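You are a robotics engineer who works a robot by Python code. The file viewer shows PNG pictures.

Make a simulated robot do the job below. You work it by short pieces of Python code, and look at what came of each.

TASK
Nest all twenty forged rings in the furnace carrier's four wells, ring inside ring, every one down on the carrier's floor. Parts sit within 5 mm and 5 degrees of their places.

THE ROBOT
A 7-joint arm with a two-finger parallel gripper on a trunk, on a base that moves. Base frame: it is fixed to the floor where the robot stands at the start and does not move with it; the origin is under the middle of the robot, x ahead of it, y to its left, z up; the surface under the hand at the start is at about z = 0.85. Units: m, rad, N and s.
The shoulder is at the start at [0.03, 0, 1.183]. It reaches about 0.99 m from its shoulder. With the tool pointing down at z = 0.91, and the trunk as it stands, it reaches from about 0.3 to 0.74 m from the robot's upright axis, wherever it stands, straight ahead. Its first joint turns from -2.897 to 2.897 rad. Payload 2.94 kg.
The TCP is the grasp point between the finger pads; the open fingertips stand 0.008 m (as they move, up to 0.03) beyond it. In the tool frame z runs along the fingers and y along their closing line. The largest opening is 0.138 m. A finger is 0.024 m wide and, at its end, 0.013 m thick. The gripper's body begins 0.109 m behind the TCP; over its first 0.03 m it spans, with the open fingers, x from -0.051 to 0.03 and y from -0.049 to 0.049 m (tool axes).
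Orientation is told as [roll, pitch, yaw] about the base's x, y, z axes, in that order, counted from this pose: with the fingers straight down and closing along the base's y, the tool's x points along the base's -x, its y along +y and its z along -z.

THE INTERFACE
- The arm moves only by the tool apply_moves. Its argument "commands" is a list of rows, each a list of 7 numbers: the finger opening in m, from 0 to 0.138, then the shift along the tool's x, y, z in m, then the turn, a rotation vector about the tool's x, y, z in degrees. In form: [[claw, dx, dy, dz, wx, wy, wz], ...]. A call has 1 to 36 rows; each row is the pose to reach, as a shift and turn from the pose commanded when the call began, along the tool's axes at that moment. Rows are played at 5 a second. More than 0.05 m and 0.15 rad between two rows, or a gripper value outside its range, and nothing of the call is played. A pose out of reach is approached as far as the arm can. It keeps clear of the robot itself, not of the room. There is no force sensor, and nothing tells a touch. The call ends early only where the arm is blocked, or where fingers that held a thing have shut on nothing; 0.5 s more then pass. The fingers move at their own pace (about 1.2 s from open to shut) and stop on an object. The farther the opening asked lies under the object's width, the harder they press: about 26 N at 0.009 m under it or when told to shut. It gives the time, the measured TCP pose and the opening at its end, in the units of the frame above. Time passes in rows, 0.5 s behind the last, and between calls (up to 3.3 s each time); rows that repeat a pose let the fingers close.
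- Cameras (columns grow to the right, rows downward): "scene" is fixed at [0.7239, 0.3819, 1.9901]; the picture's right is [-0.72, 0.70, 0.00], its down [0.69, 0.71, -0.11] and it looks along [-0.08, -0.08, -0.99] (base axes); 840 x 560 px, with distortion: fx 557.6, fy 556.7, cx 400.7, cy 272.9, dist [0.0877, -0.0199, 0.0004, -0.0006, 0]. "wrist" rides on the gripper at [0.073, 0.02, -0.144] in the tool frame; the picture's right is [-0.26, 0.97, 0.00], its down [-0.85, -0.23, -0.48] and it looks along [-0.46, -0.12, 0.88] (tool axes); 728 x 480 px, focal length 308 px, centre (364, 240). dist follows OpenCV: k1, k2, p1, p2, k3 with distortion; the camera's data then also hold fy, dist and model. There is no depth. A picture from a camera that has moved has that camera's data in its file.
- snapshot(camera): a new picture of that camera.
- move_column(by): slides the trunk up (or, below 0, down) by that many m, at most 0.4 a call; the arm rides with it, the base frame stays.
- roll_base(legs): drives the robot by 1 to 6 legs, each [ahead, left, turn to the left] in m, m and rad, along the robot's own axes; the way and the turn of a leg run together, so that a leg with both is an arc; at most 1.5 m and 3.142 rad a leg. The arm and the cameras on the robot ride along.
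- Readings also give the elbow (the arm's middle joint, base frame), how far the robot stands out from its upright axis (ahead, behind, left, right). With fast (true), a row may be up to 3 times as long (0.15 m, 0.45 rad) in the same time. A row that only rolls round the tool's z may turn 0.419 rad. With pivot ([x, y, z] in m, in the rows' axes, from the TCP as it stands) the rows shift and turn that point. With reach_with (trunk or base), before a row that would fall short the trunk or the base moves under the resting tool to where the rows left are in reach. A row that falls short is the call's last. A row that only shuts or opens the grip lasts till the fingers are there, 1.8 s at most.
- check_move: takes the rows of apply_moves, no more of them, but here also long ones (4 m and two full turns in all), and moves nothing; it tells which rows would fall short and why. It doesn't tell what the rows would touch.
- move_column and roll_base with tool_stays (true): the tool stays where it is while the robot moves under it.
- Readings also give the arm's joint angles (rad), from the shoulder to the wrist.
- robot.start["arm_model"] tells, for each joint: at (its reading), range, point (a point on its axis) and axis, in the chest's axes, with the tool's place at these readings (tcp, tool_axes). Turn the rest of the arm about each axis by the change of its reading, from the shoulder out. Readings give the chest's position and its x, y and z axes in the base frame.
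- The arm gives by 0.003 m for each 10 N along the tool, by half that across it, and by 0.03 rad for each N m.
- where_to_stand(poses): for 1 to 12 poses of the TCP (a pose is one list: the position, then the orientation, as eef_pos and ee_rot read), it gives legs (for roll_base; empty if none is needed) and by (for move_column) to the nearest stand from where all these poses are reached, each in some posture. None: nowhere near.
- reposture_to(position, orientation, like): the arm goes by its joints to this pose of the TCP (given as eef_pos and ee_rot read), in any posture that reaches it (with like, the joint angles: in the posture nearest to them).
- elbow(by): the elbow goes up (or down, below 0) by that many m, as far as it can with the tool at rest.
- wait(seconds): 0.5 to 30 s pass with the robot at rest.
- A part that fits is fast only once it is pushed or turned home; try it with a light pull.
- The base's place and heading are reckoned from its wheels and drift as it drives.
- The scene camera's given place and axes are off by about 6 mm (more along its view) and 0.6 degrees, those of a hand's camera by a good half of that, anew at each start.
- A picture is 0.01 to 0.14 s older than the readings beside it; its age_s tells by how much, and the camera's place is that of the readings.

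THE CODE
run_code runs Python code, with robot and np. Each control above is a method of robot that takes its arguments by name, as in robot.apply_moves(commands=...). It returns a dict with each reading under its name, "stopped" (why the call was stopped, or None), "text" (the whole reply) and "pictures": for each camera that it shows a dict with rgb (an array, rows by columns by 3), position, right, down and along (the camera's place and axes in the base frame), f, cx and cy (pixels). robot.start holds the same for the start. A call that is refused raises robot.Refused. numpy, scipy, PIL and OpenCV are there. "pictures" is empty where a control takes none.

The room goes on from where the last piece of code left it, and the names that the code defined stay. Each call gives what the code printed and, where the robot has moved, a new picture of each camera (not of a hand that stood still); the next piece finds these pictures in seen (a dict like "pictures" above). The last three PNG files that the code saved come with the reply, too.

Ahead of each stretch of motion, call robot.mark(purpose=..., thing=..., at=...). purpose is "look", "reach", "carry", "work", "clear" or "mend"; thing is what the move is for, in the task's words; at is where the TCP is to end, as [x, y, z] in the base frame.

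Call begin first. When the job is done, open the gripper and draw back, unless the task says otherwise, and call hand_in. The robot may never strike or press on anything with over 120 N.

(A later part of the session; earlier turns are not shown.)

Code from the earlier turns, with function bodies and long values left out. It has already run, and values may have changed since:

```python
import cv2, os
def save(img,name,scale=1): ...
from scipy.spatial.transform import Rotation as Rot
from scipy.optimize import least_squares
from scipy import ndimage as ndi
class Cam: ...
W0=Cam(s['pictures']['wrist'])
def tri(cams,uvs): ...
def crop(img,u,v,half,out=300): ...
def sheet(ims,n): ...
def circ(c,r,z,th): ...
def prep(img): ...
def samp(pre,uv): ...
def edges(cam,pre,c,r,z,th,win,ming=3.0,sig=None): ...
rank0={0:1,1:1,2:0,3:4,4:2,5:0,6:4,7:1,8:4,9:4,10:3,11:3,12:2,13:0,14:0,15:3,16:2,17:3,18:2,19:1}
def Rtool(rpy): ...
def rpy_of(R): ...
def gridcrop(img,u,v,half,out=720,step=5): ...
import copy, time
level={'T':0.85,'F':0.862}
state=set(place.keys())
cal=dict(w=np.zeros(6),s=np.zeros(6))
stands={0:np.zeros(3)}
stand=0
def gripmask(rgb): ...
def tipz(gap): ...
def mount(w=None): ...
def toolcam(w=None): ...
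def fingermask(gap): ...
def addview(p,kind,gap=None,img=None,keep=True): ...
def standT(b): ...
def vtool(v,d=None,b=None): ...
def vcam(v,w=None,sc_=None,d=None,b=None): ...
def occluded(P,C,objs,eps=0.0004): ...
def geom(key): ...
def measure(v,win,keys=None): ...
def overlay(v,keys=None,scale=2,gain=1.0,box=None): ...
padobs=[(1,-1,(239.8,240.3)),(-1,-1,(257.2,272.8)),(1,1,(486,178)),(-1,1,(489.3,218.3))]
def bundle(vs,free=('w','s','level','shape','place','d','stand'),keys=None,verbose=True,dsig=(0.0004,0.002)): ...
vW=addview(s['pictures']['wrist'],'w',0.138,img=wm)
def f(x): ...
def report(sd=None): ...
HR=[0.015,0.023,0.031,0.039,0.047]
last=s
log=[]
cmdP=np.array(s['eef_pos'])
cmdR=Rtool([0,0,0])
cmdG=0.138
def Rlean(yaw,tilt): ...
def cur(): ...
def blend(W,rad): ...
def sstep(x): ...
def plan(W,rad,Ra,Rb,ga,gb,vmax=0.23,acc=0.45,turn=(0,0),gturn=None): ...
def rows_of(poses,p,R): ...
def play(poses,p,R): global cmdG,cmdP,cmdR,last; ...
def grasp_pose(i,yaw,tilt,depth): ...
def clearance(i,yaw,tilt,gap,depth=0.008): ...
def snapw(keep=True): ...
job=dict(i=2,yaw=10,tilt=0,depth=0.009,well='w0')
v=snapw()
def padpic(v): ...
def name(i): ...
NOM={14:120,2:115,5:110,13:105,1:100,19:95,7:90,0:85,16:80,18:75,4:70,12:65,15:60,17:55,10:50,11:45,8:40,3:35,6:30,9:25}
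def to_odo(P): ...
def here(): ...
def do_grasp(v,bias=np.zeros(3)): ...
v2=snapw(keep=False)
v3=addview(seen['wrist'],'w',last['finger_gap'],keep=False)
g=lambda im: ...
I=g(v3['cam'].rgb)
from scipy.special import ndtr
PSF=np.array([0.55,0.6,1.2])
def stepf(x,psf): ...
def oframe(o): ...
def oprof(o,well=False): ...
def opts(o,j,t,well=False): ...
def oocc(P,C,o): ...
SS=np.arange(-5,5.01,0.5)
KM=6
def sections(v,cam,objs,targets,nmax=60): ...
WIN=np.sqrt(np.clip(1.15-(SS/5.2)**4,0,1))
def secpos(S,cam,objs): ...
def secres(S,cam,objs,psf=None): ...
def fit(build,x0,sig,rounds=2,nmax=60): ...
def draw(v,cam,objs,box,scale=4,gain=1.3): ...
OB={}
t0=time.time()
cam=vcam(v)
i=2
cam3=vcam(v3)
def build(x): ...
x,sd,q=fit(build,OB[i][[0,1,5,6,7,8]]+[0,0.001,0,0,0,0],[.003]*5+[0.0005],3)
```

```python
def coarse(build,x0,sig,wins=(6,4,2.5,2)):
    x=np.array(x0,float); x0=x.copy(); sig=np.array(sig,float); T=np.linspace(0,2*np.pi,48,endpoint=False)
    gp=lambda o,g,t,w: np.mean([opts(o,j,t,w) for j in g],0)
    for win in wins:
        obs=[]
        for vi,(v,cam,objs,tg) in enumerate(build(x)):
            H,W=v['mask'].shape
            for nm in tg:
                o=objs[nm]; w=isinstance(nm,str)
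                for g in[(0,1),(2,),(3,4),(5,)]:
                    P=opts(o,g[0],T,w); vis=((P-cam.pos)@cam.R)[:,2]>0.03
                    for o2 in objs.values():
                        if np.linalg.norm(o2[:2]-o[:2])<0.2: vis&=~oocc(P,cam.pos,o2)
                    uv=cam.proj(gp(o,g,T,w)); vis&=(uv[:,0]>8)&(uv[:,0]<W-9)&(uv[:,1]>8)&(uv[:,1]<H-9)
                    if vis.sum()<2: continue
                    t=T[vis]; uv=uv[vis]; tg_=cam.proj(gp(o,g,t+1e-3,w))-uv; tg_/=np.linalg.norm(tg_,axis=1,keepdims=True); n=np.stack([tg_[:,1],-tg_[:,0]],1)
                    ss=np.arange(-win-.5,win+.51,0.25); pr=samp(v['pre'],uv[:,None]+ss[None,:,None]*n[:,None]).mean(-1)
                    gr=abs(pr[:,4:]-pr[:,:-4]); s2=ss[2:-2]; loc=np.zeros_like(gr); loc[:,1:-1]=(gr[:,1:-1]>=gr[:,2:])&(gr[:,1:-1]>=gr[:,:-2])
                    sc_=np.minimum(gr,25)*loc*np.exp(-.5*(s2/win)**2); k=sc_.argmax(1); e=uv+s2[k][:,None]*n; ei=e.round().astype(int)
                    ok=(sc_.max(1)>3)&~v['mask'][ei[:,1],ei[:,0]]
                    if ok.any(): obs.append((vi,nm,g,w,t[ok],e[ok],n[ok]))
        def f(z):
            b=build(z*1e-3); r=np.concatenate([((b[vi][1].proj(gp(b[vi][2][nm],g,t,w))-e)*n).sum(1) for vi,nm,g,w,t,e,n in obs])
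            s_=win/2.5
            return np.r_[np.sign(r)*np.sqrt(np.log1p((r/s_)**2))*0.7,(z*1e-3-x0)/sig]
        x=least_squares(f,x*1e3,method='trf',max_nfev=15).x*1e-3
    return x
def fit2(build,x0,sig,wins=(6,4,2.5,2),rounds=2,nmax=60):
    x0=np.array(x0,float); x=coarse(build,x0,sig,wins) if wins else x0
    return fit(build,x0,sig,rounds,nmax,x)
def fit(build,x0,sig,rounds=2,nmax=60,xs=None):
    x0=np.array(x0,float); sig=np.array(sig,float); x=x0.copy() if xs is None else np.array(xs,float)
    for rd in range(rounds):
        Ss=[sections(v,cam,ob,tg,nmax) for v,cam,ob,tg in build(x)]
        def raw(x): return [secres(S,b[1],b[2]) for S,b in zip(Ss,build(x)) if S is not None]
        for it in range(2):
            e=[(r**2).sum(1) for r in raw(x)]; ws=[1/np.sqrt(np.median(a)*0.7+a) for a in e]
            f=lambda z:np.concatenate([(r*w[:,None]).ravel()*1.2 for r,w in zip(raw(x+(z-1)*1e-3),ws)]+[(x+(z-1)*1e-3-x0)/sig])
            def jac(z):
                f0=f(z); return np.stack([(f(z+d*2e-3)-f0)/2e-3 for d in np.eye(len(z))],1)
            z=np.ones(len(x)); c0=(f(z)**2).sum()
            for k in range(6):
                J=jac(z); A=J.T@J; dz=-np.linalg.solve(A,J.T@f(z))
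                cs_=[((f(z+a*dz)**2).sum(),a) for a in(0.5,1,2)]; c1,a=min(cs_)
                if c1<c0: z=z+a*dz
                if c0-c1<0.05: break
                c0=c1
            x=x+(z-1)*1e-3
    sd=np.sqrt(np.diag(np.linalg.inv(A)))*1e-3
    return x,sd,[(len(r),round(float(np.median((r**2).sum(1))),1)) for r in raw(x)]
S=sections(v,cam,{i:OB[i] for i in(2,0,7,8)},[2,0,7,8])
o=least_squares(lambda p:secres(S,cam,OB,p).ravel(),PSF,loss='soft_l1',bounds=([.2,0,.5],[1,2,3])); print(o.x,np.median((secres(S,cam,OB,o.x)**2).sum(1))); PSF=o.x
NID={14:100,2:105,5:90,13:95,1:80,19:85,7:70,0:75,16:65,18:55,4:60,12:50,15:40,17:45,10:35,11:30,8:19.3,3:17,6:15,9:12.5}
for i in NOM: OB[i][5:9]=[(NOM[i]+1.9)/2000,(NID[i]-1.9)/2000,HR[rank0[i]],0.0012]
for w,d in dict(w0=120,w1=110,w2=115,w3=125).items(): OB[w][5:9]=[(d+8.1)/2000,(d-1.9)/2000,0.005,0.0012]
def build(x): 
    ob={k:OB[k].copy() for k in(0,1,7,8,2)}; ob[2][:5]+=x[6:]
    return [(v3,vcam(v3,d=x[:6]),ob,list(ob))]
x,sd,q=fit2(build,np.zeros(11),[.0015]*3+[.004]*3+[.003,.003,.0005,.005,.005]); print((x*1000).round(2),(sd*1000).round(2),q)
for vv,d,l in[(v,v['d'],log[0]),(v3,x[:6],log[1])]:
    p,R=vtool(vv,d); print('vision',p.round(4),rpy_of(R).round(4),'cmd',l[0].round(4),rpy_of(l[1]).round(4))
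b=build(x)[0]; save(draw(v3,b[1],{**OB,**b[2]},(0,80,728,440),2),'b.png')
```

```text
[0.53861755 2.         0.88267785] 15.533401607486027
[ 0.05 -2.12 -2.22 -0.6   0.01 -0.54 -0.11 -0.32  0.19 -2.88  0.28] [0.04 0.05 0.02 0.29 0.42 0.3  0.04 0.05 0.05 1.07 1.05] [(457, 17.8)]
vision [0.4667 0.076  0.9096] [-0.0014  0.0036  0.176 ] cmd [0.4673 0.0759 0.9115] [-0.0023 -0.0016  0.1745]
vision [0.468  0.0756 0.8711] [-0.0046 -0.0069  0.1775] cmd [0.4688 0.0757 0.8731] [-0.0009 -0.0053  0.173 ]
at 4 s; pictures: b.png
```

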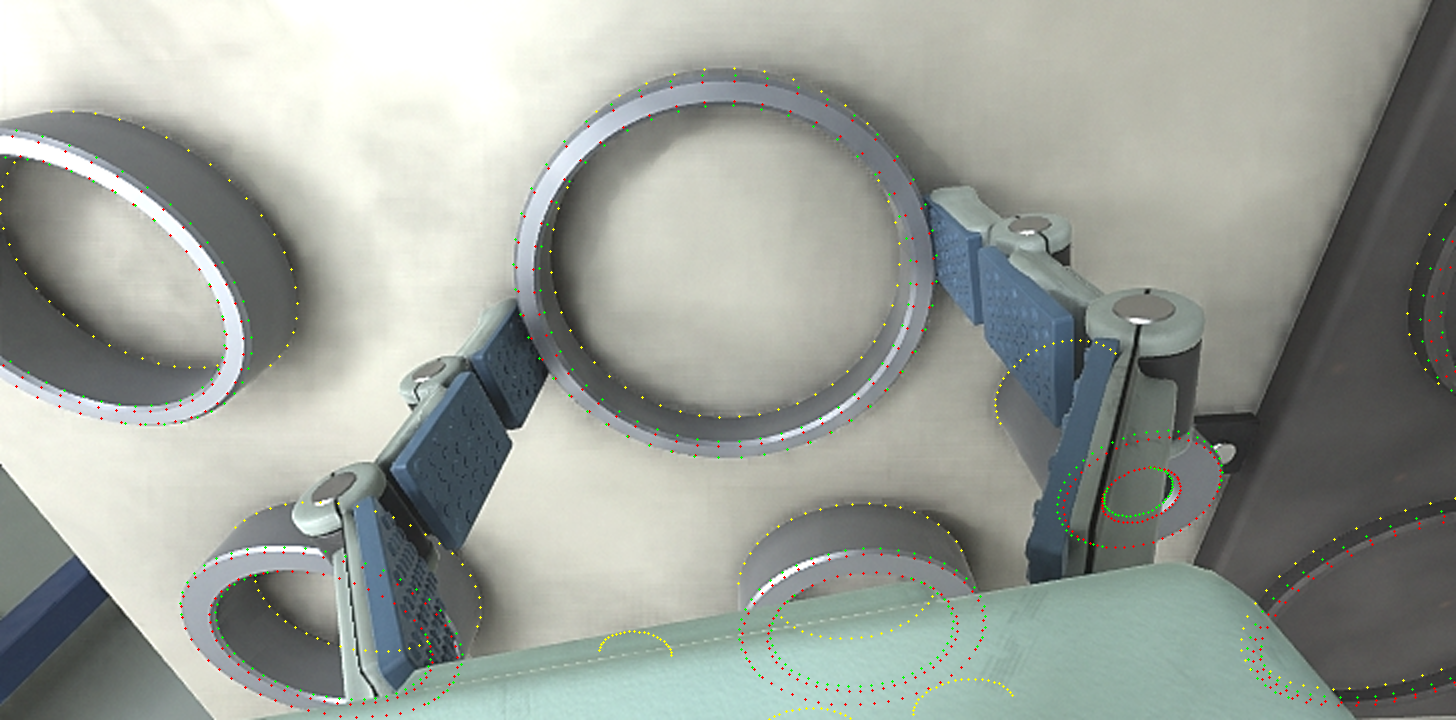

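```python
v3['d']=x[:6]; OB[2]=b[2][2].copy()
estP,estR=vtool(v3)
def to_tool(o,p,R): return R.T@(o[:3]-p),R.T@oframe(o)[:,2]
def from_tool(i,hd,p,R):
    o=OB[i].copy(); o[:3]=p+R@hd[0]; a=R@hd[1]; o[3]=-a[1]; o[4]=a[0]; return o
held=to_tool(OB[2],estP,estR); print(held)
def go(poses):
    global estP,estR
    r=play(poses,estP,estR); estP,estR=poses[-1][0].copy(),poses[-1][1].copy(); return r
def look(n=1):
    ps=[robot.snapshot(camera='wrist')['pictures']['wrist'] for _ in range(n)]
    v=addview(ps[-1],'w',last['finger_gap'],img=np.mean([p['rgb'] for p in ps],0),keep=False)
    v['read']=(v['pt'],v['Rt']); v['pt'],v['Rt']=estP.copy(),estR.copy(); v['stand']=0; v['cmd']=(cmdP.copy(),cmdR.copy()); hist.append(v)
    return v
hist=[]
def upright(R,hd):
    a=R@hd[1]; ax=np.cross(a,[0,0,1]); return Rot.from_rotvec(ax/max(np.linalg.norm(ax),1e-12)*np.arccos(np.clip(a[2],-1,1))).as_matrix()@R
def carry(hover,dyaw=0,zc=0.935):
    i=job['i']; w=OB[job['well']]
    Rp=upright(Rot.from_rotvec([0,0,np.radians(dyaw)]).as_matrix()@estR,held); pp=w[:3]-Rp@held[0]; ph=pp+[0,0,hover]
    z=max(zc+pp[2]-w[2],ph[2]+0.015)
    a=np.r_[estP[:2],z]; b=np.r_[ph[:2],z]
    poses=plan([estP,a,b,ph],[(0.035,0.06),(0.06,0.03)],estR,Rp,cmdG,cmdG,vmax=0.22,acc=0.35,turn=(0.06,0.01))
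    ck=robot.check_move(commands=rows_of(poses,estP,estR))['text']
    assert 'every row' in ck,ck
    robot.mark(purpose='carry',thing=name(i),at=to_odo(pp))
    return go(poses)
carry(0.055)
v4=look()
ob={**OB,2:from_tool(2,held,estP,estR)}
save(draw(v4,vcam(v4),ob,(0,0,728,420),2,1.8),'a.png')
```

```text
(array([2.87081729e-04, 2.73277887e-05, 2.26221999e-02]), array([-0.0077129 , -0.0018335 , -0.99996857]))
t 7.2 rows 12 stop None pos [0.4695 0.3306 0.9382] err [2.6 0.6 1.1] rot err [ 7.  2. -2.] vs cmd [ 0.5  0.7 -1.7] [ 3. -0.  2.] gap 0.1166 chest [0.0001, -0.0006, 1.1841]
at 7 s; pictures: scene, wrist, a.png
```

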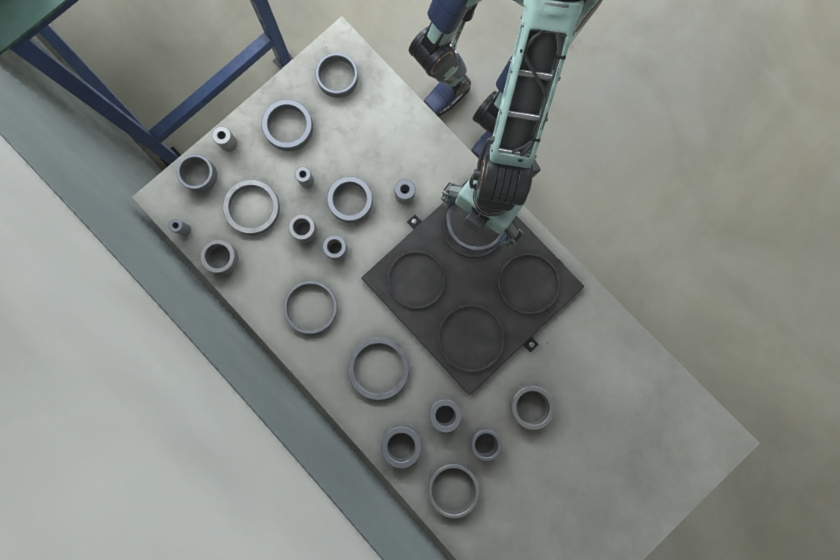

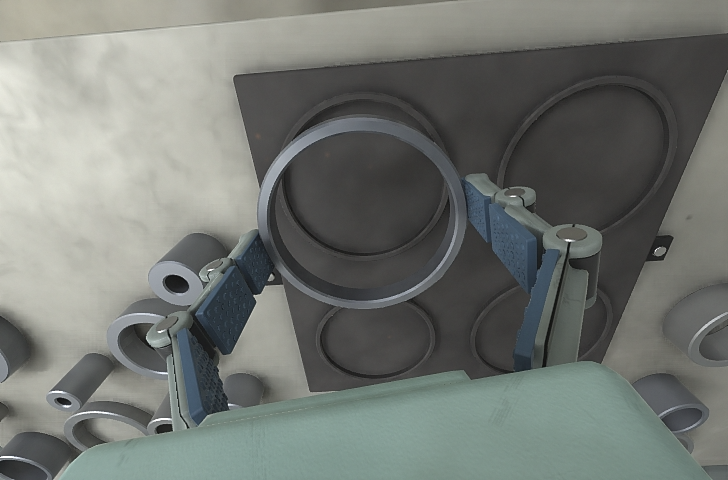

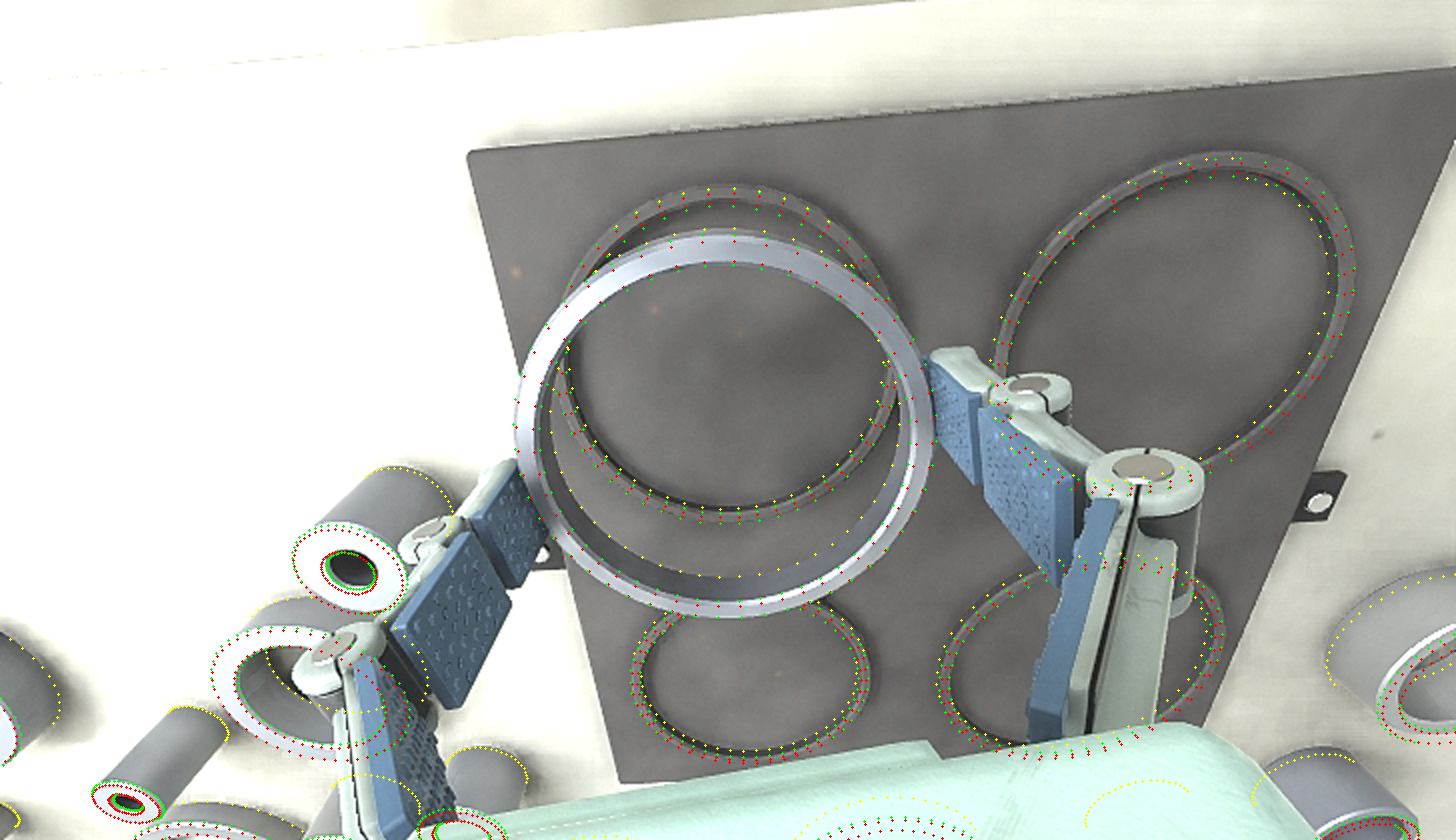

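```python
v4=look(5); hist.pop(-2)
I=np.clip((np.stack([ndi.map_coordinates(p,np.mgrid[0:480,0:728],order=3,prefilter=False) for p in v4['pre']],-1)-35)*5,0,255).astype(np.uint8)
save(sheet([crop(I,u,w,25,440)[0] for u,w in[(362,100),(362,255),(530,125),(670,130),(375,372),(610,80)]],3),'a.png')
```

```text
at 7 s; pictures: a.png
```

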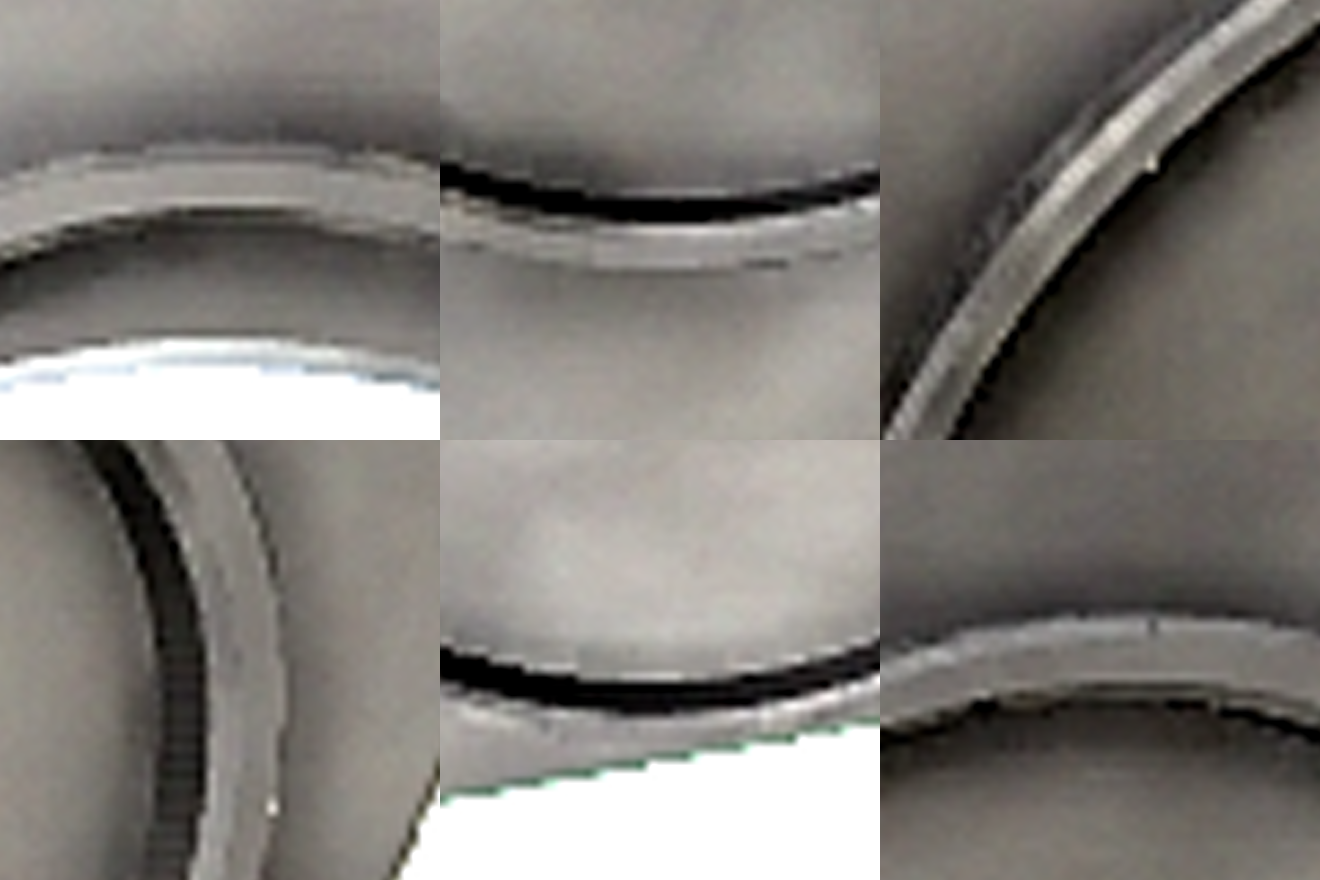

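```python
LAM=np.array([0.08]*KM+[0,0.25])
def skres(S,sk):
    B=(stepf(SS[None,:,None]-sk[:,None,:],PSF)-0.5)*(S['A']>=0)[:,None,:]
    B=np.concatenate([B,np.broadcast_to(np.stack([np.ones_like(SS),SS/10],1),(len(B),len(SS),2))],-1)*WIN[None,:,None]
    Y=S['Y']*WIN[None,:,None]
    Bt=B.transpose(0,2,1); co=np.linalg.solve(Bt@B+np.diag(LAM**2),Bt@Y)
    return np.concatenate([Y-B@co,co*LAM[None,:,None]],1).reshape(len(Y),-1)
def fit(build,x0,sig,rounds=2,nmax=60,xs=None,extra=None):
    x0=np.array(x0,float); sig=np.array(sig,float); x=x0.copy() if xs is None else np.array(xs,float); N=len(x)
    ex=lambda x: np.r_[(x-x0)/sig,extra(x) if extra else []]
    for rd in range(rounds):
        Ss=[sections(v,cam,ob,tg,nmax) for v,cam,ob,tg in build(x)]
        pos=lambda x:[secpos(S,b[1],b[2]) for S,b in zip(Ss,build(x)) if S is not None]
        S_=[S for S in Ss if S is not None]
        S=dict(A=np.vstack([a['A'] for a in S_]),Y=np.vstack([a['Y'] for a in S_]))
        sk0=np.vstack(pos(x)); D=np.stack([(np.vstack(pos(x+d*1e-6))-sk0)/1e-6 for d in np.eye(N)],-1)*(S['A']>=0)[...,None]
        sk0=sk0*(S['A']>=0); e0=ex(x); JE=np.stack([(ex(x+d*1e-6)-e0)/1e-6 for d in np.eye(N)],1); dx=np.zeros(N)
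        for it in range(12):
            sk=sk0+D@dx; r=skres(S,sk); e=(r**2).sum(1); w=1.44/(np.median(e)*0.7+e)
            Js=np.stack([(skres(S,sk+d*0.005)-r)/0.005 for d in np.eye(KM)],-1)
            Hh=Js.transpose(0,2,1)@Js*w[:,None,None]; gg=(Js*r[...,None]).sum(1)*w[:,None]
            A=D.reshape(-1,N).T@(Hh@D).reshape(-1,N)+JE.T@JE; g_=D.reshape(-1,N).T@gg.ravel()+JE.T@(e0+JE@dx)
            st=-np.linalg.solve(A,g_); cost=lambda d:((skres(S,sk0+D@d)**2).sum(1)*w).sum()+((e0+JE@d)**2).sum()
            c0=(e*w).sum()+((e0+JE@dx)**2).sum(); c1,a=min((cost(dx+a*st),a) for a in(0.5,1,2))
            if c1<c0: dx=dx+a*st
            if c0-c1<0.05: break
        x=x+dx
    global lastfit
    lastfit=[]; k=0
    for a in S_:
        ee=e[k:k+len(a['U'])]; k+=len(ee); lastfit.append({a['names'][n]:(int((a['own']==n).sum()),int(np.median(ee[a['own']==n]))) for n in set(a['own'].tolist())})
    return x,np.sqrt(np.diag(np.linalg.inv(A))),lastfit
def inview(v,cam,ob,dmax=0.75):
    out=[]
    for k,o in ob.items():
        P=opts(o,0,np.linspace(0,6.28,16)); q=(P-cam.pos)@cam.R
        if q[:,2].min()<0.04 or np.linalg.norm(o[:3]-cam.pos)>dmax: continue
        u=cam.proj(P).round().astype(int); ok=(u[:,0]>8)&(u[:,0]<720)&(u[:,1]>8)&(u[:,1]<470)
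        if ok.sum() and (~v['mask'][u[ok,1],u[ok,0]]).sum()>=5: out.append(k)
    return out
def fingermask(gap):
    c=toolcam(); m=np.zeros((480,728),np.uint8); tz=tipz(gap)
    for sg in(-1,1):
        for (z0,z1,t0,t1,hw) in[(0.0005,-0.026,0.009,0.018,0.012),(-0.018,-0.036,0.022,0.022,0.014),(-0.03,-0.055,0.016,0.016,0.0125),(-0.046,-0.066,0.023,0.023,0.0155)]:
            P=np.array([[x,sg*(gap/2+y),tz+z] for x in(-hw,hw) for z,t in((z0,t0),(z1,t1)) for y in(0 if hw<0.013 else 0.004,t)])
            cv2.fillConvexPoly(m,cv2.convexHull(c.proj(P).round().astype(np.int32)),1)
        P=np.array([[x,sg*(y0+y),z] for x in(-0.014,0.014) for y0,z in((gap/2,tz-0.058),(0.02,-0.105)) for y in(-0.001,0.021)])
        cv2.fillConvexPoly(m,cv2.convexHull(c.proj(P).round().astype(np.int32)),1)
    return cv2.dilate(m,np.ones((3,3),np.uint8))>0
def gripmask(rgb):
    im=cv2.GaussianBlur(rgb.astype(np.float32),(0,0),1.0); r,g,b=im[...,0],im[...,1],im[...,2]
    m=((b>1.32*r+3)|(g>1.13*r+2))
    m=cv2.morphologyEx(m.astype(np.uint8),cv2.MORPH_OPEN,np.ones((4,4),np.uint8))
    return cv2.dilate(m,np.ones((4,4),np.uint8))>0
for vv in(vW,v,v3,v4): vv['mask']=gripmask(vv['cam'].rgb)|fingermask(vv['gap'])
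class Par:
    def __init__(s): s.i={};s.x=[];s.m=[];s.s=[]
    def add(s,n,val,sig,mean=None):
        val=np.atleast_1d(np.array(val,float)); s.i[n]=slice(len(s.x),len(s.x)+len(val)); s.x+=list(val); s.s+=list(np.broadcast_to(sig,val.shape)); s.m+=list(val if mean is None else np.broadcast_to(mean,val.shape))
WG=dict(w0=(-1,-1),w1=(1,-1),w2=(-1,1),w3=(1,1)); WD=dict(w0=120,w1=110,w2=115,w3=125)
def carrier(c):
    out={}
    for k,g in WG.items():
        a=c[2]; d=np.array([[np.cos(a),-np.sin(a)],[np.sin(a),np.cos(a)]])@np.array(g)*c[3]/2
        out[k]=np.array([c[0]+d[0],c[1]+d[1],c[4],0,0,WD[k]/2000+c[5],WD[k]/2000+c[6],c[7],c[8]])
    return out
CAR=np.array([0.5475,0.4086,-0.018,0.16,0.8595,0.004,-0.001,0.005,0.0012]); ZT=level['T']
vs=[vW,v,v3,v4]; v4['d']=np.zeros(6)
P=Par(); P.add('w',cal['w'],[.003]*3+[.006]*3,0); P.add('f',0,0.003); P.add('car',CAR,[.003,.003,.01,.003,.003,.001,.001,.001,.0003]); P.add('zt',ZT,0.003)
for n,vv in enumerate(vs): P.add(('d',n),vv['d'],[.001]*3+[.003]*3,0)
tgs=[[k for k in inview(vv,vcam(vv),OB) if not(k==2 and n>1)] for n,vv in enumerate(vs)]; print(tgs)
for i in NOM:
    if any(i in t for t in tgs): P.add(('p',i),OB[i][:2],0.003); P.add(('s',i),OB[i][5:7],[0.0003,0.0003 if rank0[i]<4 else 0.001])
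P.add('h',HR,0.0005); P.add('od2',0,1)
def world(x):
    g=lambda n:x[P.i[n]]; ob=carrier(g('car'))
    for i in NOM:
        o=OB[i].copy(); o[2]=g('zt')[0]; o[3:5]=0; o[7]=g('h')[rank0[i]]
        if('p',i) in P.i: o[:2]=g(('p',i)); o[5:7]=g(('s',i))
        ob[i]=o
    return ob
def build(x):
    g=lambda n:x[P.i[n]]; ob=world(x); out=[]
    for n,vv in enumerate(vs):
        c=vcam(vv,w=g('w'),d=g(('d',n))); c.f*=1+g('f')[0]; c.fy*=1+g('f')[0]; o2=ob
        if n>1: o2={**ob,2:from_tool(2,held,*vtool(vv,g(('d',n))))}
        out.append((vv,c,o2,tgs[n]))
    return out
def extra(x):
    c=toolcam(x[P.i['w']]); c.f*=1+x[P.i['f']][0]; c.fy=c.f
    return np.concatenate([c.proj(np.array([a*0.0116,b*0.069,0.008]))-uv for a,b,uv in padobs])/0.3
t0=time.time()
def b4(x): return [(v4,vcam(v4,d=x),{**OB,2:from_tool(2,held,*vtool(v4,x))},tgs[3])]
xs=np.array(P.x); xs[P.i[('d',3)]]=coarse(b4,np.zeros(6),[.002]*3+[.005]*3,(4,2.5,2))
x,sd,q=fit(build,P.m,P.s,4,48,xs,extra); print(time.time()-t0)
for a in q: print(a)
for n,sl in P.i.items(): print(n,(x[sl]*1000*(2 if n[0]=='s' else 1)).round(2),(sd[sl]*1000).round(2))
b=build(x)[3]; save(draw(v4,b[1],b[2],(240,60,728,400),3,2.4),'a.png')
```

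```text
[[3, 14, 12, 'w3', 5, 'w2', 'w0', 'w1', 7, 9, 13, 0, 11, 2, 6, 4, 8, 10, 1], ['w0', 'w1', 7, 0, 2, 1], ['w1', 0, 8, 1], [5, 'w2', 16, 'w0', 'w1', 7, 6, 8, 17, 10]]
62.69006323814392
{'w0': (126, 5), 'w1': (88, 5), 'w2': (55, 4), 'w3': (107, 4), 14: (51, 25), 2: (154, 11), 5: (154, 15), 13: (49, 9), 1: (153, 11), 7: (152, 10), 0: (154, 8), 4: (86, 12), 12: (79, 10), 10: (70, 7), 11: (66, 8), 8: (75, 11), 3: (45, 12), 6: (44, 9), 9: (27, 22)}
{'w0': (59, 6), 'w1': (84, 6), 2: (153, 13), 1: (33, 115), 7: (90, 21), 0: (151, 11)}
{1: (72, 11), 'w1': (46, 18), 0: (102, 17), 8: (67, 58)}
{'w0': (134, 6), 'w1': (120, 5), 'w2': (109, 6), 5: (78, 16), 7: (80, 13), 16: (62, 15), 17: (76, 8), 10: (25, 13), 8: (64, 11), 6: (65, 17)}
w [ 1.57  0.3  -3.11 -1.57  1.16 -1.67] [0.26 0.28 0.2  1.34 1.42 1.13]
f [1.] [0.73]
car [547.87 408.97 -16.4  159.97 860.37   4.52  -0.9    5.79   1.22] [0.46 0.48 1.05 0.16 0.56 0.06 0.06 0.03 0.01]
zt [847.91] [0.56]
('d', 0) [-0.02 -0.6  -0.73 -3.95 -2.2   1.65] [0.46 0.44 0.54 1.35 1.41 1.17]
('d', 1) [-0.42  0.5   0.07  1.28 -0.66 -1.02] [0.42 0.42 0.49 1.34 1.41 1.17]
('d', 2) [-0.09 -0.75 -1.    1.59  1.97 -2.33] [0.43 0.42 0.5  1.34 1.42 1.19]
('d', 3) [ 1.24 -0.92  1.6   3.56  2.21 -1.77] [0.46 0.44 0.49 1.34 1.4  1.18]
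('p', 14) [804.71 404.37] [0.57 0.68]
('s', 14) [121.6   98.46] [0.23 0.24]
('p', 2) [468.02  76.06] [0.41 0.42]
('s', 2) [117.1  103.28] [0.06 0.05]
('p', 5) [765.96 -13.85] [0.51 0.5 ]
('s', 5) [112.04  88.3 ] [0.07 0.06]
('p', 13) [818.94 219.89] [0.49 0.55]
('s', 13) [106.96  93.15] [0.23 0.23]
('p', 1) [595.66 -87.65] [0.49 0.48]
('s', 1) [101.87  78.09] [0.06 0.05]
('p', 7) [609.76 114.6 ] [0.4  0.42]
('s', 7) [92.16 68.25] [0.05 0.04]
('p', 0) [448.27 -95.25] [0.49 0.49]
('s', 0) [87.11 73.24] [0.05 0.04]
('p', 16) [638.1  663.57] [0.64 0.69]
('s', 16) [82.17 63.3 ] [0.11 0.11]
('p', 4) [ 797.8  -137.35] [0.6  0.57]
('s', 4) [71.8  58.14] [0.08 0.09]
('p', 12) [880.71  21.38] [0.57 0.56]
('s', 12) [66.94 48.01] [0.1  0.08]
('p', 17) [752.55 649.18] [0.65 0.73]
('s', 17) [56.99 43.3 ] [0.06 0.06]
('p', 10) [720.21  94.44] [0.45 0.46]
('s', 10) [52.03 33.03] [0.07 0.05]
('p', 11) [700.37 168.25] [0.43 0.46]
('s', 11) [46.96 28.11] [0.09 0.08]
('p', 8) [519.72 182.58] [0.39 0.41]
('s', 8) [41.89 17.34] [0.03 0.03]
('p', 3) [ 708.96 -148.19] [0.57 0.55]
('s', 3) [36.94 15.03] [0.11 0.1 ]
('p', 6) [646.17  20.22] [0.44 0.45]
('s', 6) [31.98 12.99] [0.04 0.04]
('p', 9) [895.61 -74.39] [0.64 0.61]
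('s', 9) [26.77  9.85] [0.16 0.16]
h [15.09 23.12 31.16 39.28 47.13] [0.05 0.04 0.09 0.08 0.07]
od2 [0.] [1000.]
at 7 s; pictures: a.png
```

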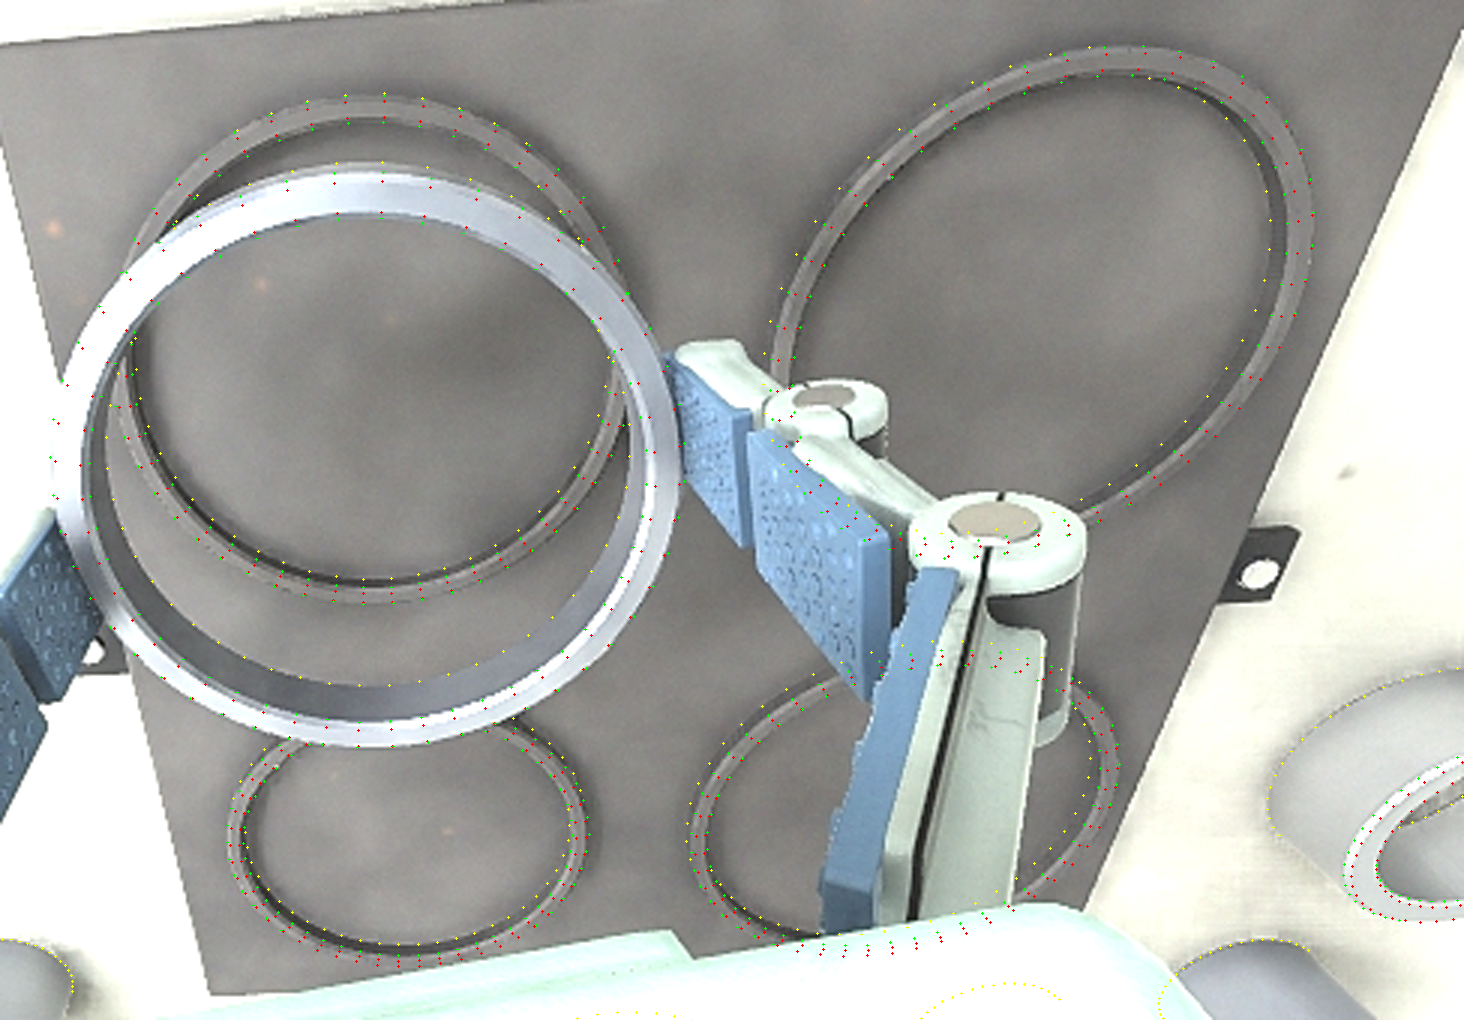

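```python
print(os.cpu_count())
try:
    from threadpoolctl import threadpool_limits; threadpool_limits(1)
except Exception as e: print(e)
cal['w']=x[P.i['w']].copy(); FS=1+x[P.i['f']][0]; CAR=x[P.i['car']].copy(); ZT=x[P.i['zt']][0]
OB=world(x)
for n,vv in enumerate(vs): vv['d']=x[P.i[('d',n)]].copy()
CH=dict(w3=[14,19,16,15,3],w0=[2,1,18,10,6],w2=[5,0,4,17,8],w1=[13,7,12,11,9]); WELL={i:w for w,c in CH.items() for i in c}
OD={i:NOM[i]+2 for i in NOM}
for w,c in CH.items():
    for n,i in enumerate(c):
        OB[i][5]=OD[i]/2000; OB[i][7]=HR[n]+0.00005
        if n<4: OB[i][6]=(OD[c[n+1]]+1.2)/2000
def name(i): return 'forged ring, %d mm'%OD[i]
def toolcam(w=None):
    c=W0.copy(); c.pos,c.R=mount(w); c.f=c.fy=W0.f*FS; return c
def vtool(v,d=None,b=None):
    d=v['d'] if d is None else d
    return v['pt']+d[:3],Rot.from_rotvec(d[3:]).as_matrix()@v['Rt']
def wcam(p,R):
    c=toolcam(); c.pos=p+R@c.pos; c.R=R@c.R; return c
placed=[]
def fit_held(v,wins=(3,2)):
    global held
    i=job['i']; p,R=vtool(v); cam=wcam(p,R); o0=from_tool(i,held,p,R); top=o0[:3]+oframe(o0)[:,2]*o0[7]
    def ob(x):
        o=o0.copy(); o[3:5]+=x[3:]; o[:3]=top+x[:3]-oframe(o)[:,2]*o[7]; return o
    near={k:o for k,o in OB.items() if k!=i and np.linalg.norm(o[:2]-o0[:2])<0.03}
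    x,sd,q=fit2(lambda x:[(v,cam,{**near,i:ob(x)},[i])],np.zeros(5),[.001]*3+[.02]*2,wins,2,48)
    held=to_tool(ob(x),p,R); print(' held shift',(x*1000).round(2),'sd',(sd*1000).round(2),q,'in tool',(held[0]*1000).round(1))
    return x
def fit_pose(v,free=(),holding=False,wins=(4,2.5,2),psig=(.002,.005),fsig=0.002,nmax=36,nobj=7,dmax=0.6):
    """tool pose from the picture; places of the rings in free are fitted too"""
    global estP,estR
    i=job['i']; p,R=vtool(v); cam=wcam(p,R)
    ob0={k:o for k,o in OB.items() if not(holding and k==i)}
    seen_=inview(v,cam,ob0,dmax); tg=sorted(seen_,key=lambda k:(k not in free,np.linalg.norm(OB[k][:2]-p[:2])+(0.12 if k in placed else 0)))[:nobj]
    near=[k for k in ob0 if min(np.linalg.norm(OB[k][:2]-OB[t][:2])-OB[k][5]-OB[t][5] for t in tg)<0.06]
    free=[k for k in tg if not isinstance(k,str)]; fs=[fsig if k in fit_pose.free else known.get(k,0.001) for k in free]
    def build(x):
        p,R=vtool(v,x[:6]); ob={k:ob0[k] for k in near}
        for n,k in enumerate(free): ob[k]=ob[k].copy(); ob[k][:2]+=x[6+2*n:8+2*n]
        if holding: ob[i]=from_tool(i,held,p,R)
        return [(v,wcam(p,R),ob,tg)]
    x0=np.zeros(6+2*len(free)); sig=np.r_[[psig[0]]*3,[psig[1]]*3,np.repeat(fs,2)]; xs=x0.copy(); xs[:6]=v['d']
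    if wins: xs=coarse(build,xs,sig,wins)
    x,sd,q=fit(build,x0,sig,2,nmax,xs)
    v['d']=x[:6].copy(); estP,estR=vtool(v)
    for n,k in enumerate(free): OB[k][:2]+=x[6+2*n:8+2*n]; known[k]=max(min(known.get(k,0.001),sd[6+2*n:8+2*n].max()*1.5),0.00015)
    print(' pose corr',(x[:6]*1000).round(2),'sd',(sd[:6]*1000).round(2),'read-est',((v['read'][0]-estP)*1000).round(1)); print(' ',q[0],{k:tuple((x[6+2*n:8+2*n]*1000).round(2).tolist()) for n,k in enumerate(free) if abs(x[6+2*n:8+2*n]).max()>0.0001})
    return x
def locate(v,free=(),**kw):
    fit_pose.free=list(free); return fit_pose(v,free,**kw)
known={i:0.0003 for i in NOM if i not in(14,15,18,19,13,9)}
def show(v,holding=False,box=(220,70,520,330),scale=4,gain=1.5):
    p,R=vtool(v); ob=dict(OB)
    if holding: ob[job['i']]=from_tool(job['i'],held,p,R)
    ob={k:o for k,o in ob.items() if np.linalg.norm(o[:2]-p[:2])<0.25}
    return draw(v,wcam(p,R),ob,box,scale,gain)
t0=time.time()
fit_held(v4); locate(v4,holding=True,wins=None); print(time.time()-t0)
def tipclear():
    i=job['i']; R=upright(estR,held); g=last['finger_gap']
    z=min((R@(np.array([a*0.012,0,tipz(g)])-held[0]))[2] for a in(-1,1))
    return z-([0.006]+HR)[rank0[i]]
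print('tip clearance',tipclear())
```

```text
2
No module named 'threadpoolctl'
 held shift [ 0.06 -0.1  -0.21  1.33  0.74] sd [0.01 0.02 0.03 0.69 0.73] [{2: (143, 6)}] in tool [ 0.3 -0.1 22.8]
 pose corr [ 1.27 -0.92  1.61  3.58  2.41 -1.81] sd [0.03 0.03 0.03 0.19 0.2  0.13] read-est [-0.1  1.4  1.4]
  {'w0': (92, 5), 'w1': (82, 6), 'w2': (75, 5), 'w3': (32, 8), 7: (56, 12), 10: (25, 12), 8: (44, 10)} {10: (0.15, -0.14)}
2.9929561614990234
tip clearance 0.001160485761094108
at 7 s; pictures: none, as the robot has not moved
```

```python
def target_xy():
    i=job['i']; w=job['well']; n=CH[w].index(i)
    return OB[w][:2].copy() if n==0 else OB[CH[w][n-1]][:2].copy()
def lower(press=0.0002):
    i=job['i']; w=OB[job['well']]; Rp=upright(estR,held); tc=tipclear()
    dz=max(-press,-tc+0.0001)
    pp=np.r_[target_xy(),w[2]+dz]-Rp@held[0]; ent=([0.006]+HR)[rank0[i]]-dz
    H=estP[2]-pp[2]; u=np.linspace(H,0,300); du=H/299
    vv=np.where(abs(u-ent+0.001)<0.003,0.022,np.where(u<ent,0.06,0.2)); vv[0]=vv[-1]=0
    for k in range(1,300): vv[k]=min(vv[k],np.sqrt(vv[k-1]**2+2*0.35*du))
    for k in range(298,-1,-1): vv[k]=min(vv[k],np.sqrt(vv[k+1]**2+2*0.14*du))
    t=np.r_[0,np.cumsum(2*du/(vv[1:]+vv[:-1]))]; n=int(np.ceil(t[-1]/0.2)); rv=Rot.from_matrix(estR.T@Rp).as_rotvec(); poses=[]
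    for tk in np.linspace(0,t[-1],n+1)[1:]:
        h=np.interp(tk,t,u); f=sstep((H-h)/((H-ent)*0.6))
        poses.append((np.r_[estP[:2]+(pp-estP)[:2]*f,pp[2]+h],estR@Rot.from_rotvec(rv*f).as_matrix(),cmdG))
    print(' lower by',((pp-estP)*1000).round(1),'turn',(rv*1000).round(0),'tip clear %.1f'%(tc*1000))
    robot.mark(purpose='carry',thing=name(i),at=to_odo(pp))
    return go(poses)
def seated():
    v=look(); fit_held(v); locate(v,holding=True,wins=(3,2))
    o=from_tool(job['i'],held,estP,estR); w=OB[job['well']]
    print(' ring off well',((o[:3]-w[:3])*1000).round(2),'off outer',((o[:2]-target_xy())*1000).round(2),'tilt',np.degrees(o[3:5]).round(2))
    return v,o
lower()
v5,o=seated(); save(show(v5,True),'a.png')
```

```text
lower by [ -1.5   1.4 -55.7] turn [ 5. -2. -0.] tip clear 1.2
t 8.8 rows 7 stop None pos [0.4672 0.3324 0.8857] err [0.6 1.9 2.7] rot err [ 3.  1. -1.] vs cmd [-0.2  1.1  1.4] [3. 1. 2.] gap 0.1166 chest [-0.0003, -0.001, 1.1843]
 held shift [-0.   -0.   -0.04  0.88 -0.64] sd [0.01 0.02 0.04 0.69 0.73] [{2: (142, 5)}] in tool [ 0.2 -0.1 22.9]
 pose corr [ 0.37 -0.    2.59  0.54 -0.07  0.19] sd [0.02 0.03 0.04 0.16 0.32 0.15] read-est [-1.5  1.1  0. ]
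  {'w0': (38, 7), 'w1': (46, 5), 'w2': (54, 5), 'w3': (38, 11), 7: (81, 12), 8: (80, 10)} {8: (0.03, -0.19)}
 ring off well [0.38 0.02 2.35] off outer [0.38 0.02] tilt [ 0.08 -0.04]
at 9 s; pictures: scene, wrist, a.png
```

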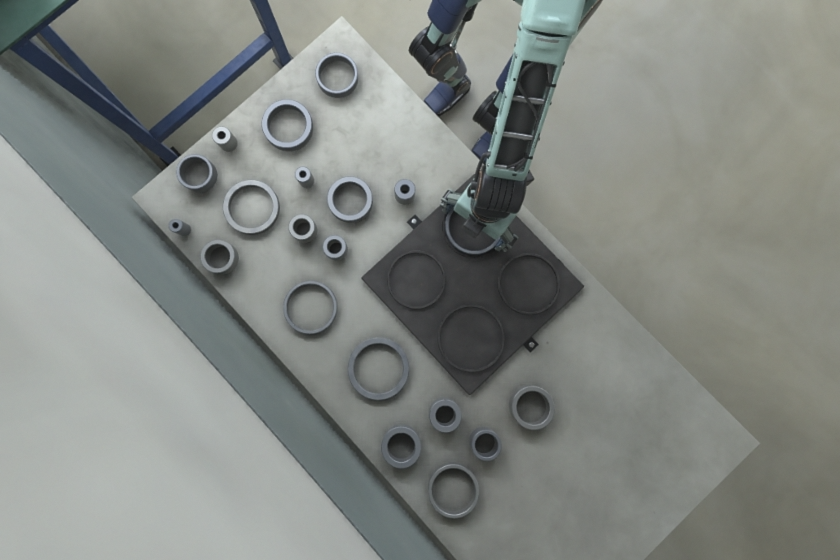

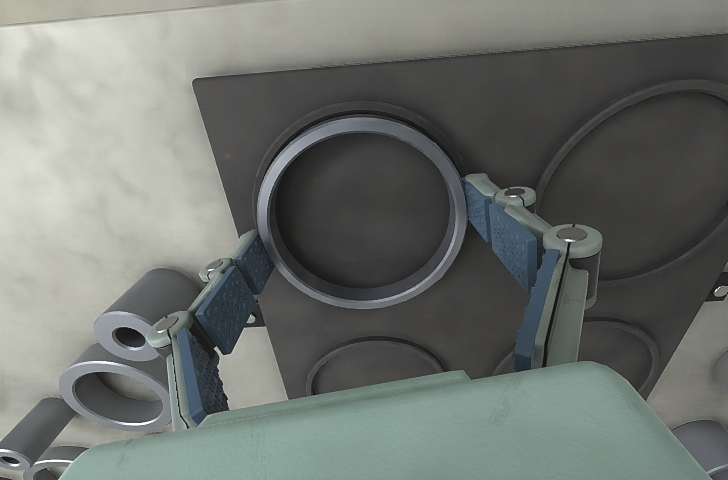

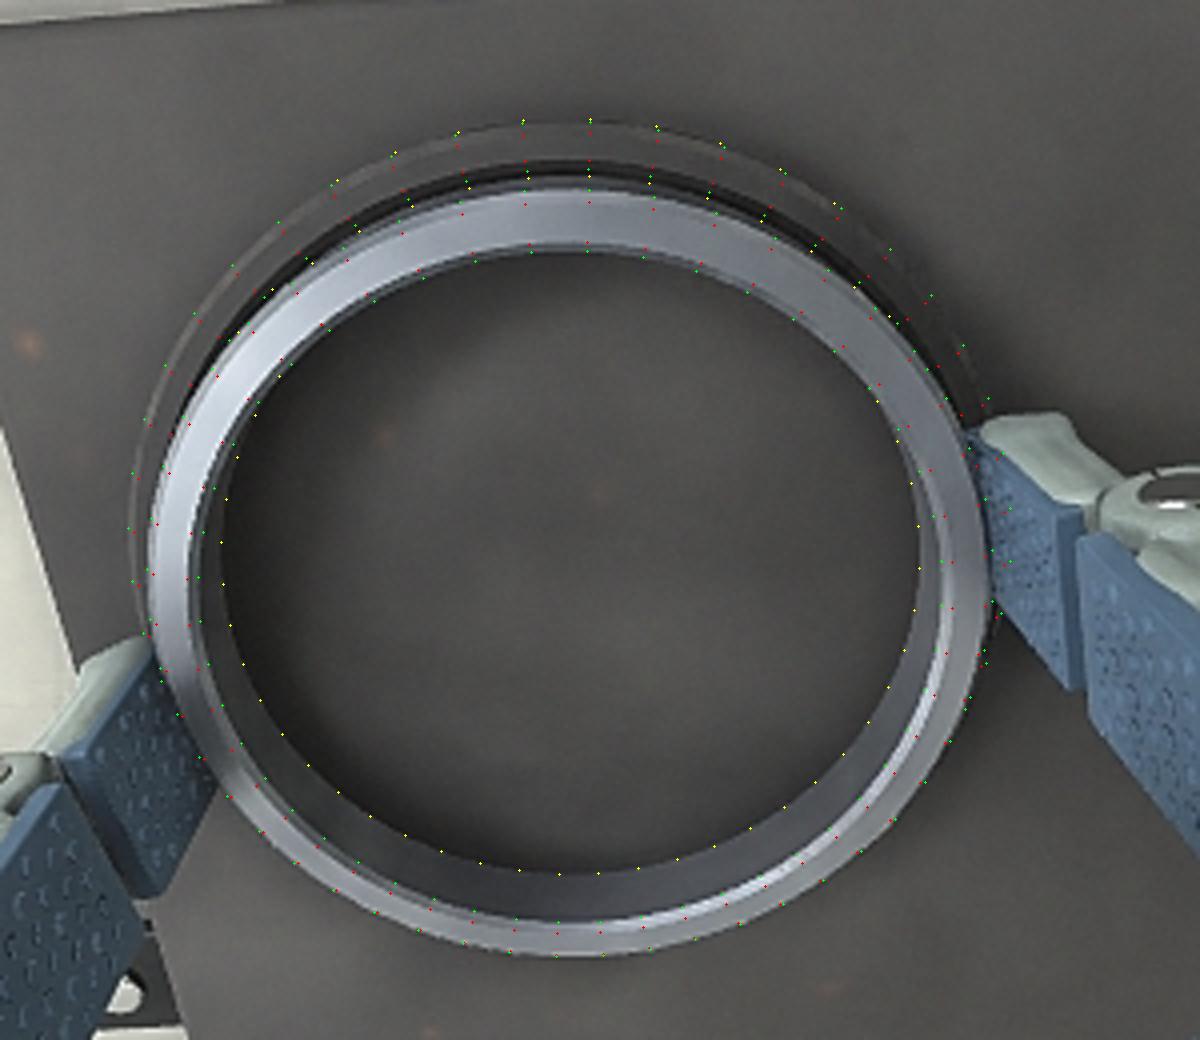

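```python
v6,o=seated()
for vv,l in[(v,log[0]),(v3,log[1]),(v4,log[2]),(v5,log[3]),(v6,log[3])]:
    p,R=vtool(vv); print('vision-cmd',((p-l[0])*1000).round(1),(Rot.from_matrix(R@l[1].T).as_rotvec()*1000).round(1),'read-cmd',((l[2]-l[0])*1000).round(1),((vv.get('read',(vv['pt'],))[0]-l[0])*1000).round(1),l[4])
print(last['text'])
```

```text
held shift [-0.    0.    0.02  0.07  0.39] sd [0.01 0.01 0.03 0.66 0.68] [{2: (143, 5)}] in tool [ 0.3 -0.1 22.9]
 pose corr [-0.   -0.03  0.01  0.08  0.01  0.05] sd [0.02 0.03 0.04 0.13 0.29 0.14] read-est [-1.5  1.1  0. ]
  {'w0': (39, 7), 'w1': (48, 6), 'w2': (54, 7), 'w3': (38, 9), 7: (80, 16), 8: (80, 11), 6: (44, 28)} {6: (-0.0, -0.13)}
 ring off well [ 0.37 -0.01  2.38] off outer [ 0.37 -0.01] tilt [ 0.09 -0.02]
vision-cmd [-0.8  0.4 -2. ] [-1.6  3.6  2. ] read-cmd [ 0.6  1.7 -1.4] [-0.3 -0.1 -2.1] [-0.213, 0.599, -0.044, 1.99, 0.045, 0.555, -0.037]
vision-cmd [-1.   1.2 -0.8] [-1.2 -0.3  2.6] read-cmd [-1.4  2.5 -1.3] [-0.9  2.   0.2] [-0.209, 0.688, -0.038, 1.986, 0.047, 0.461, -0.038]
vision-cmd [-0.8 -0.8 -1.3] [0.2 0.1 2.6] read-cmd [ 0.5  0.7 -1.7] [-0.9  0.6  0.1] [-0.656, 0.742, -0.016, 1.583, 0.017, 0.81, 0.457]
vision-cmd [-0.5 -0.8  1.3] [0.8 0.1 2.8] read-cmd [-0.2  1.1  1.4] [-2.   0.3  1.3] [-0.663, 0.841, -0.017, 1.581, 0.014, 0.712, 0.466]
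vision-cmd [-0.5 -0.9  1.3] [0.9 0.1 2.8] read-cmd [-0.2  1.1  1.4] [-2.   0.3  1.3] [-0.663, 0.841, -0.017, 1.581, 0.014, 0.712, 0.466]
time_s: 8.8
eef_pos: [0.4672, 0.3324, 0.8857]
ee_rot: [0.0, -0.008, 0.175]
finger_gap: 0.1166
joint angles: [-0.663, 0.841, -0.017, 1.581, 0.014, 0.712, 0.466]
elbow: [0.2585, 0.1787, 1.3967]
joints allow a turn about the tool's z of: [3.142, -4.189]
trunk travel left (down, up): [-0.404, 0.05]
robot x, y, heading: [-0.0031, -0.0023, 0.003]
stands out: [0.519, 0.283, 0.414, 0.283]
chest position: [-0.0003, -0.001, 1.1843]
chest axes: [[1.0, 0.0, 0.0003], [0.0, 1.0, 0.0003], [-0.0003, -0.0003, 1.0]]
at 9 s; pictures: none, as the robot has not moved
```

```python
def nudge(d,purpose='carry'):
    q=estP+np.array(d); robot.mark(purpose=purpose,thing=name(job['i']),at=to_odo(q))
    return go([(q,estR,cmdG)])
nudge([-0.0003,0,-0.0025])
v7,o=seated(); save(show(v7,True),'a.png')
```

```text
t 9.3 rows 1 stop None pos [0.4672 0.3324 0.8856] err [0.5 2.  2.5] rot err [ 3.  1. -1.] vs cmd [0.1 1.1 3.8] [3. 1. 2.] gap 0.1166 chest [-0.0011, 0.0001, 1.1829]
 held shift [ 0.01 -0.   -0.01 -0.03 -0.23] sd [0.01 0.02 0.04 0.7  0.74] [{2: (142, 5)}] in tool [ 0.2 -0.1 22.9]
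 pose corr [ 0.34  0.03  2.44 -0.04  0.5   0.43] sd [0.02 0.03 0.04 0.14 0.29 0.14] read-est [-1.5  1.2 -0.1]
  {'w0': (39, 8), 'w1': (48, 7), 'w2': (54, 6), 'w3': (38, 9), 7: (82, 15), 8: (80, 10)} {}
 ring off well [0.41 0.02 2.31] off outer [0.41 0.02] tilt [ 0.09 -0.  ]
at 9 s; pictures: scene, wrist, a.png
```

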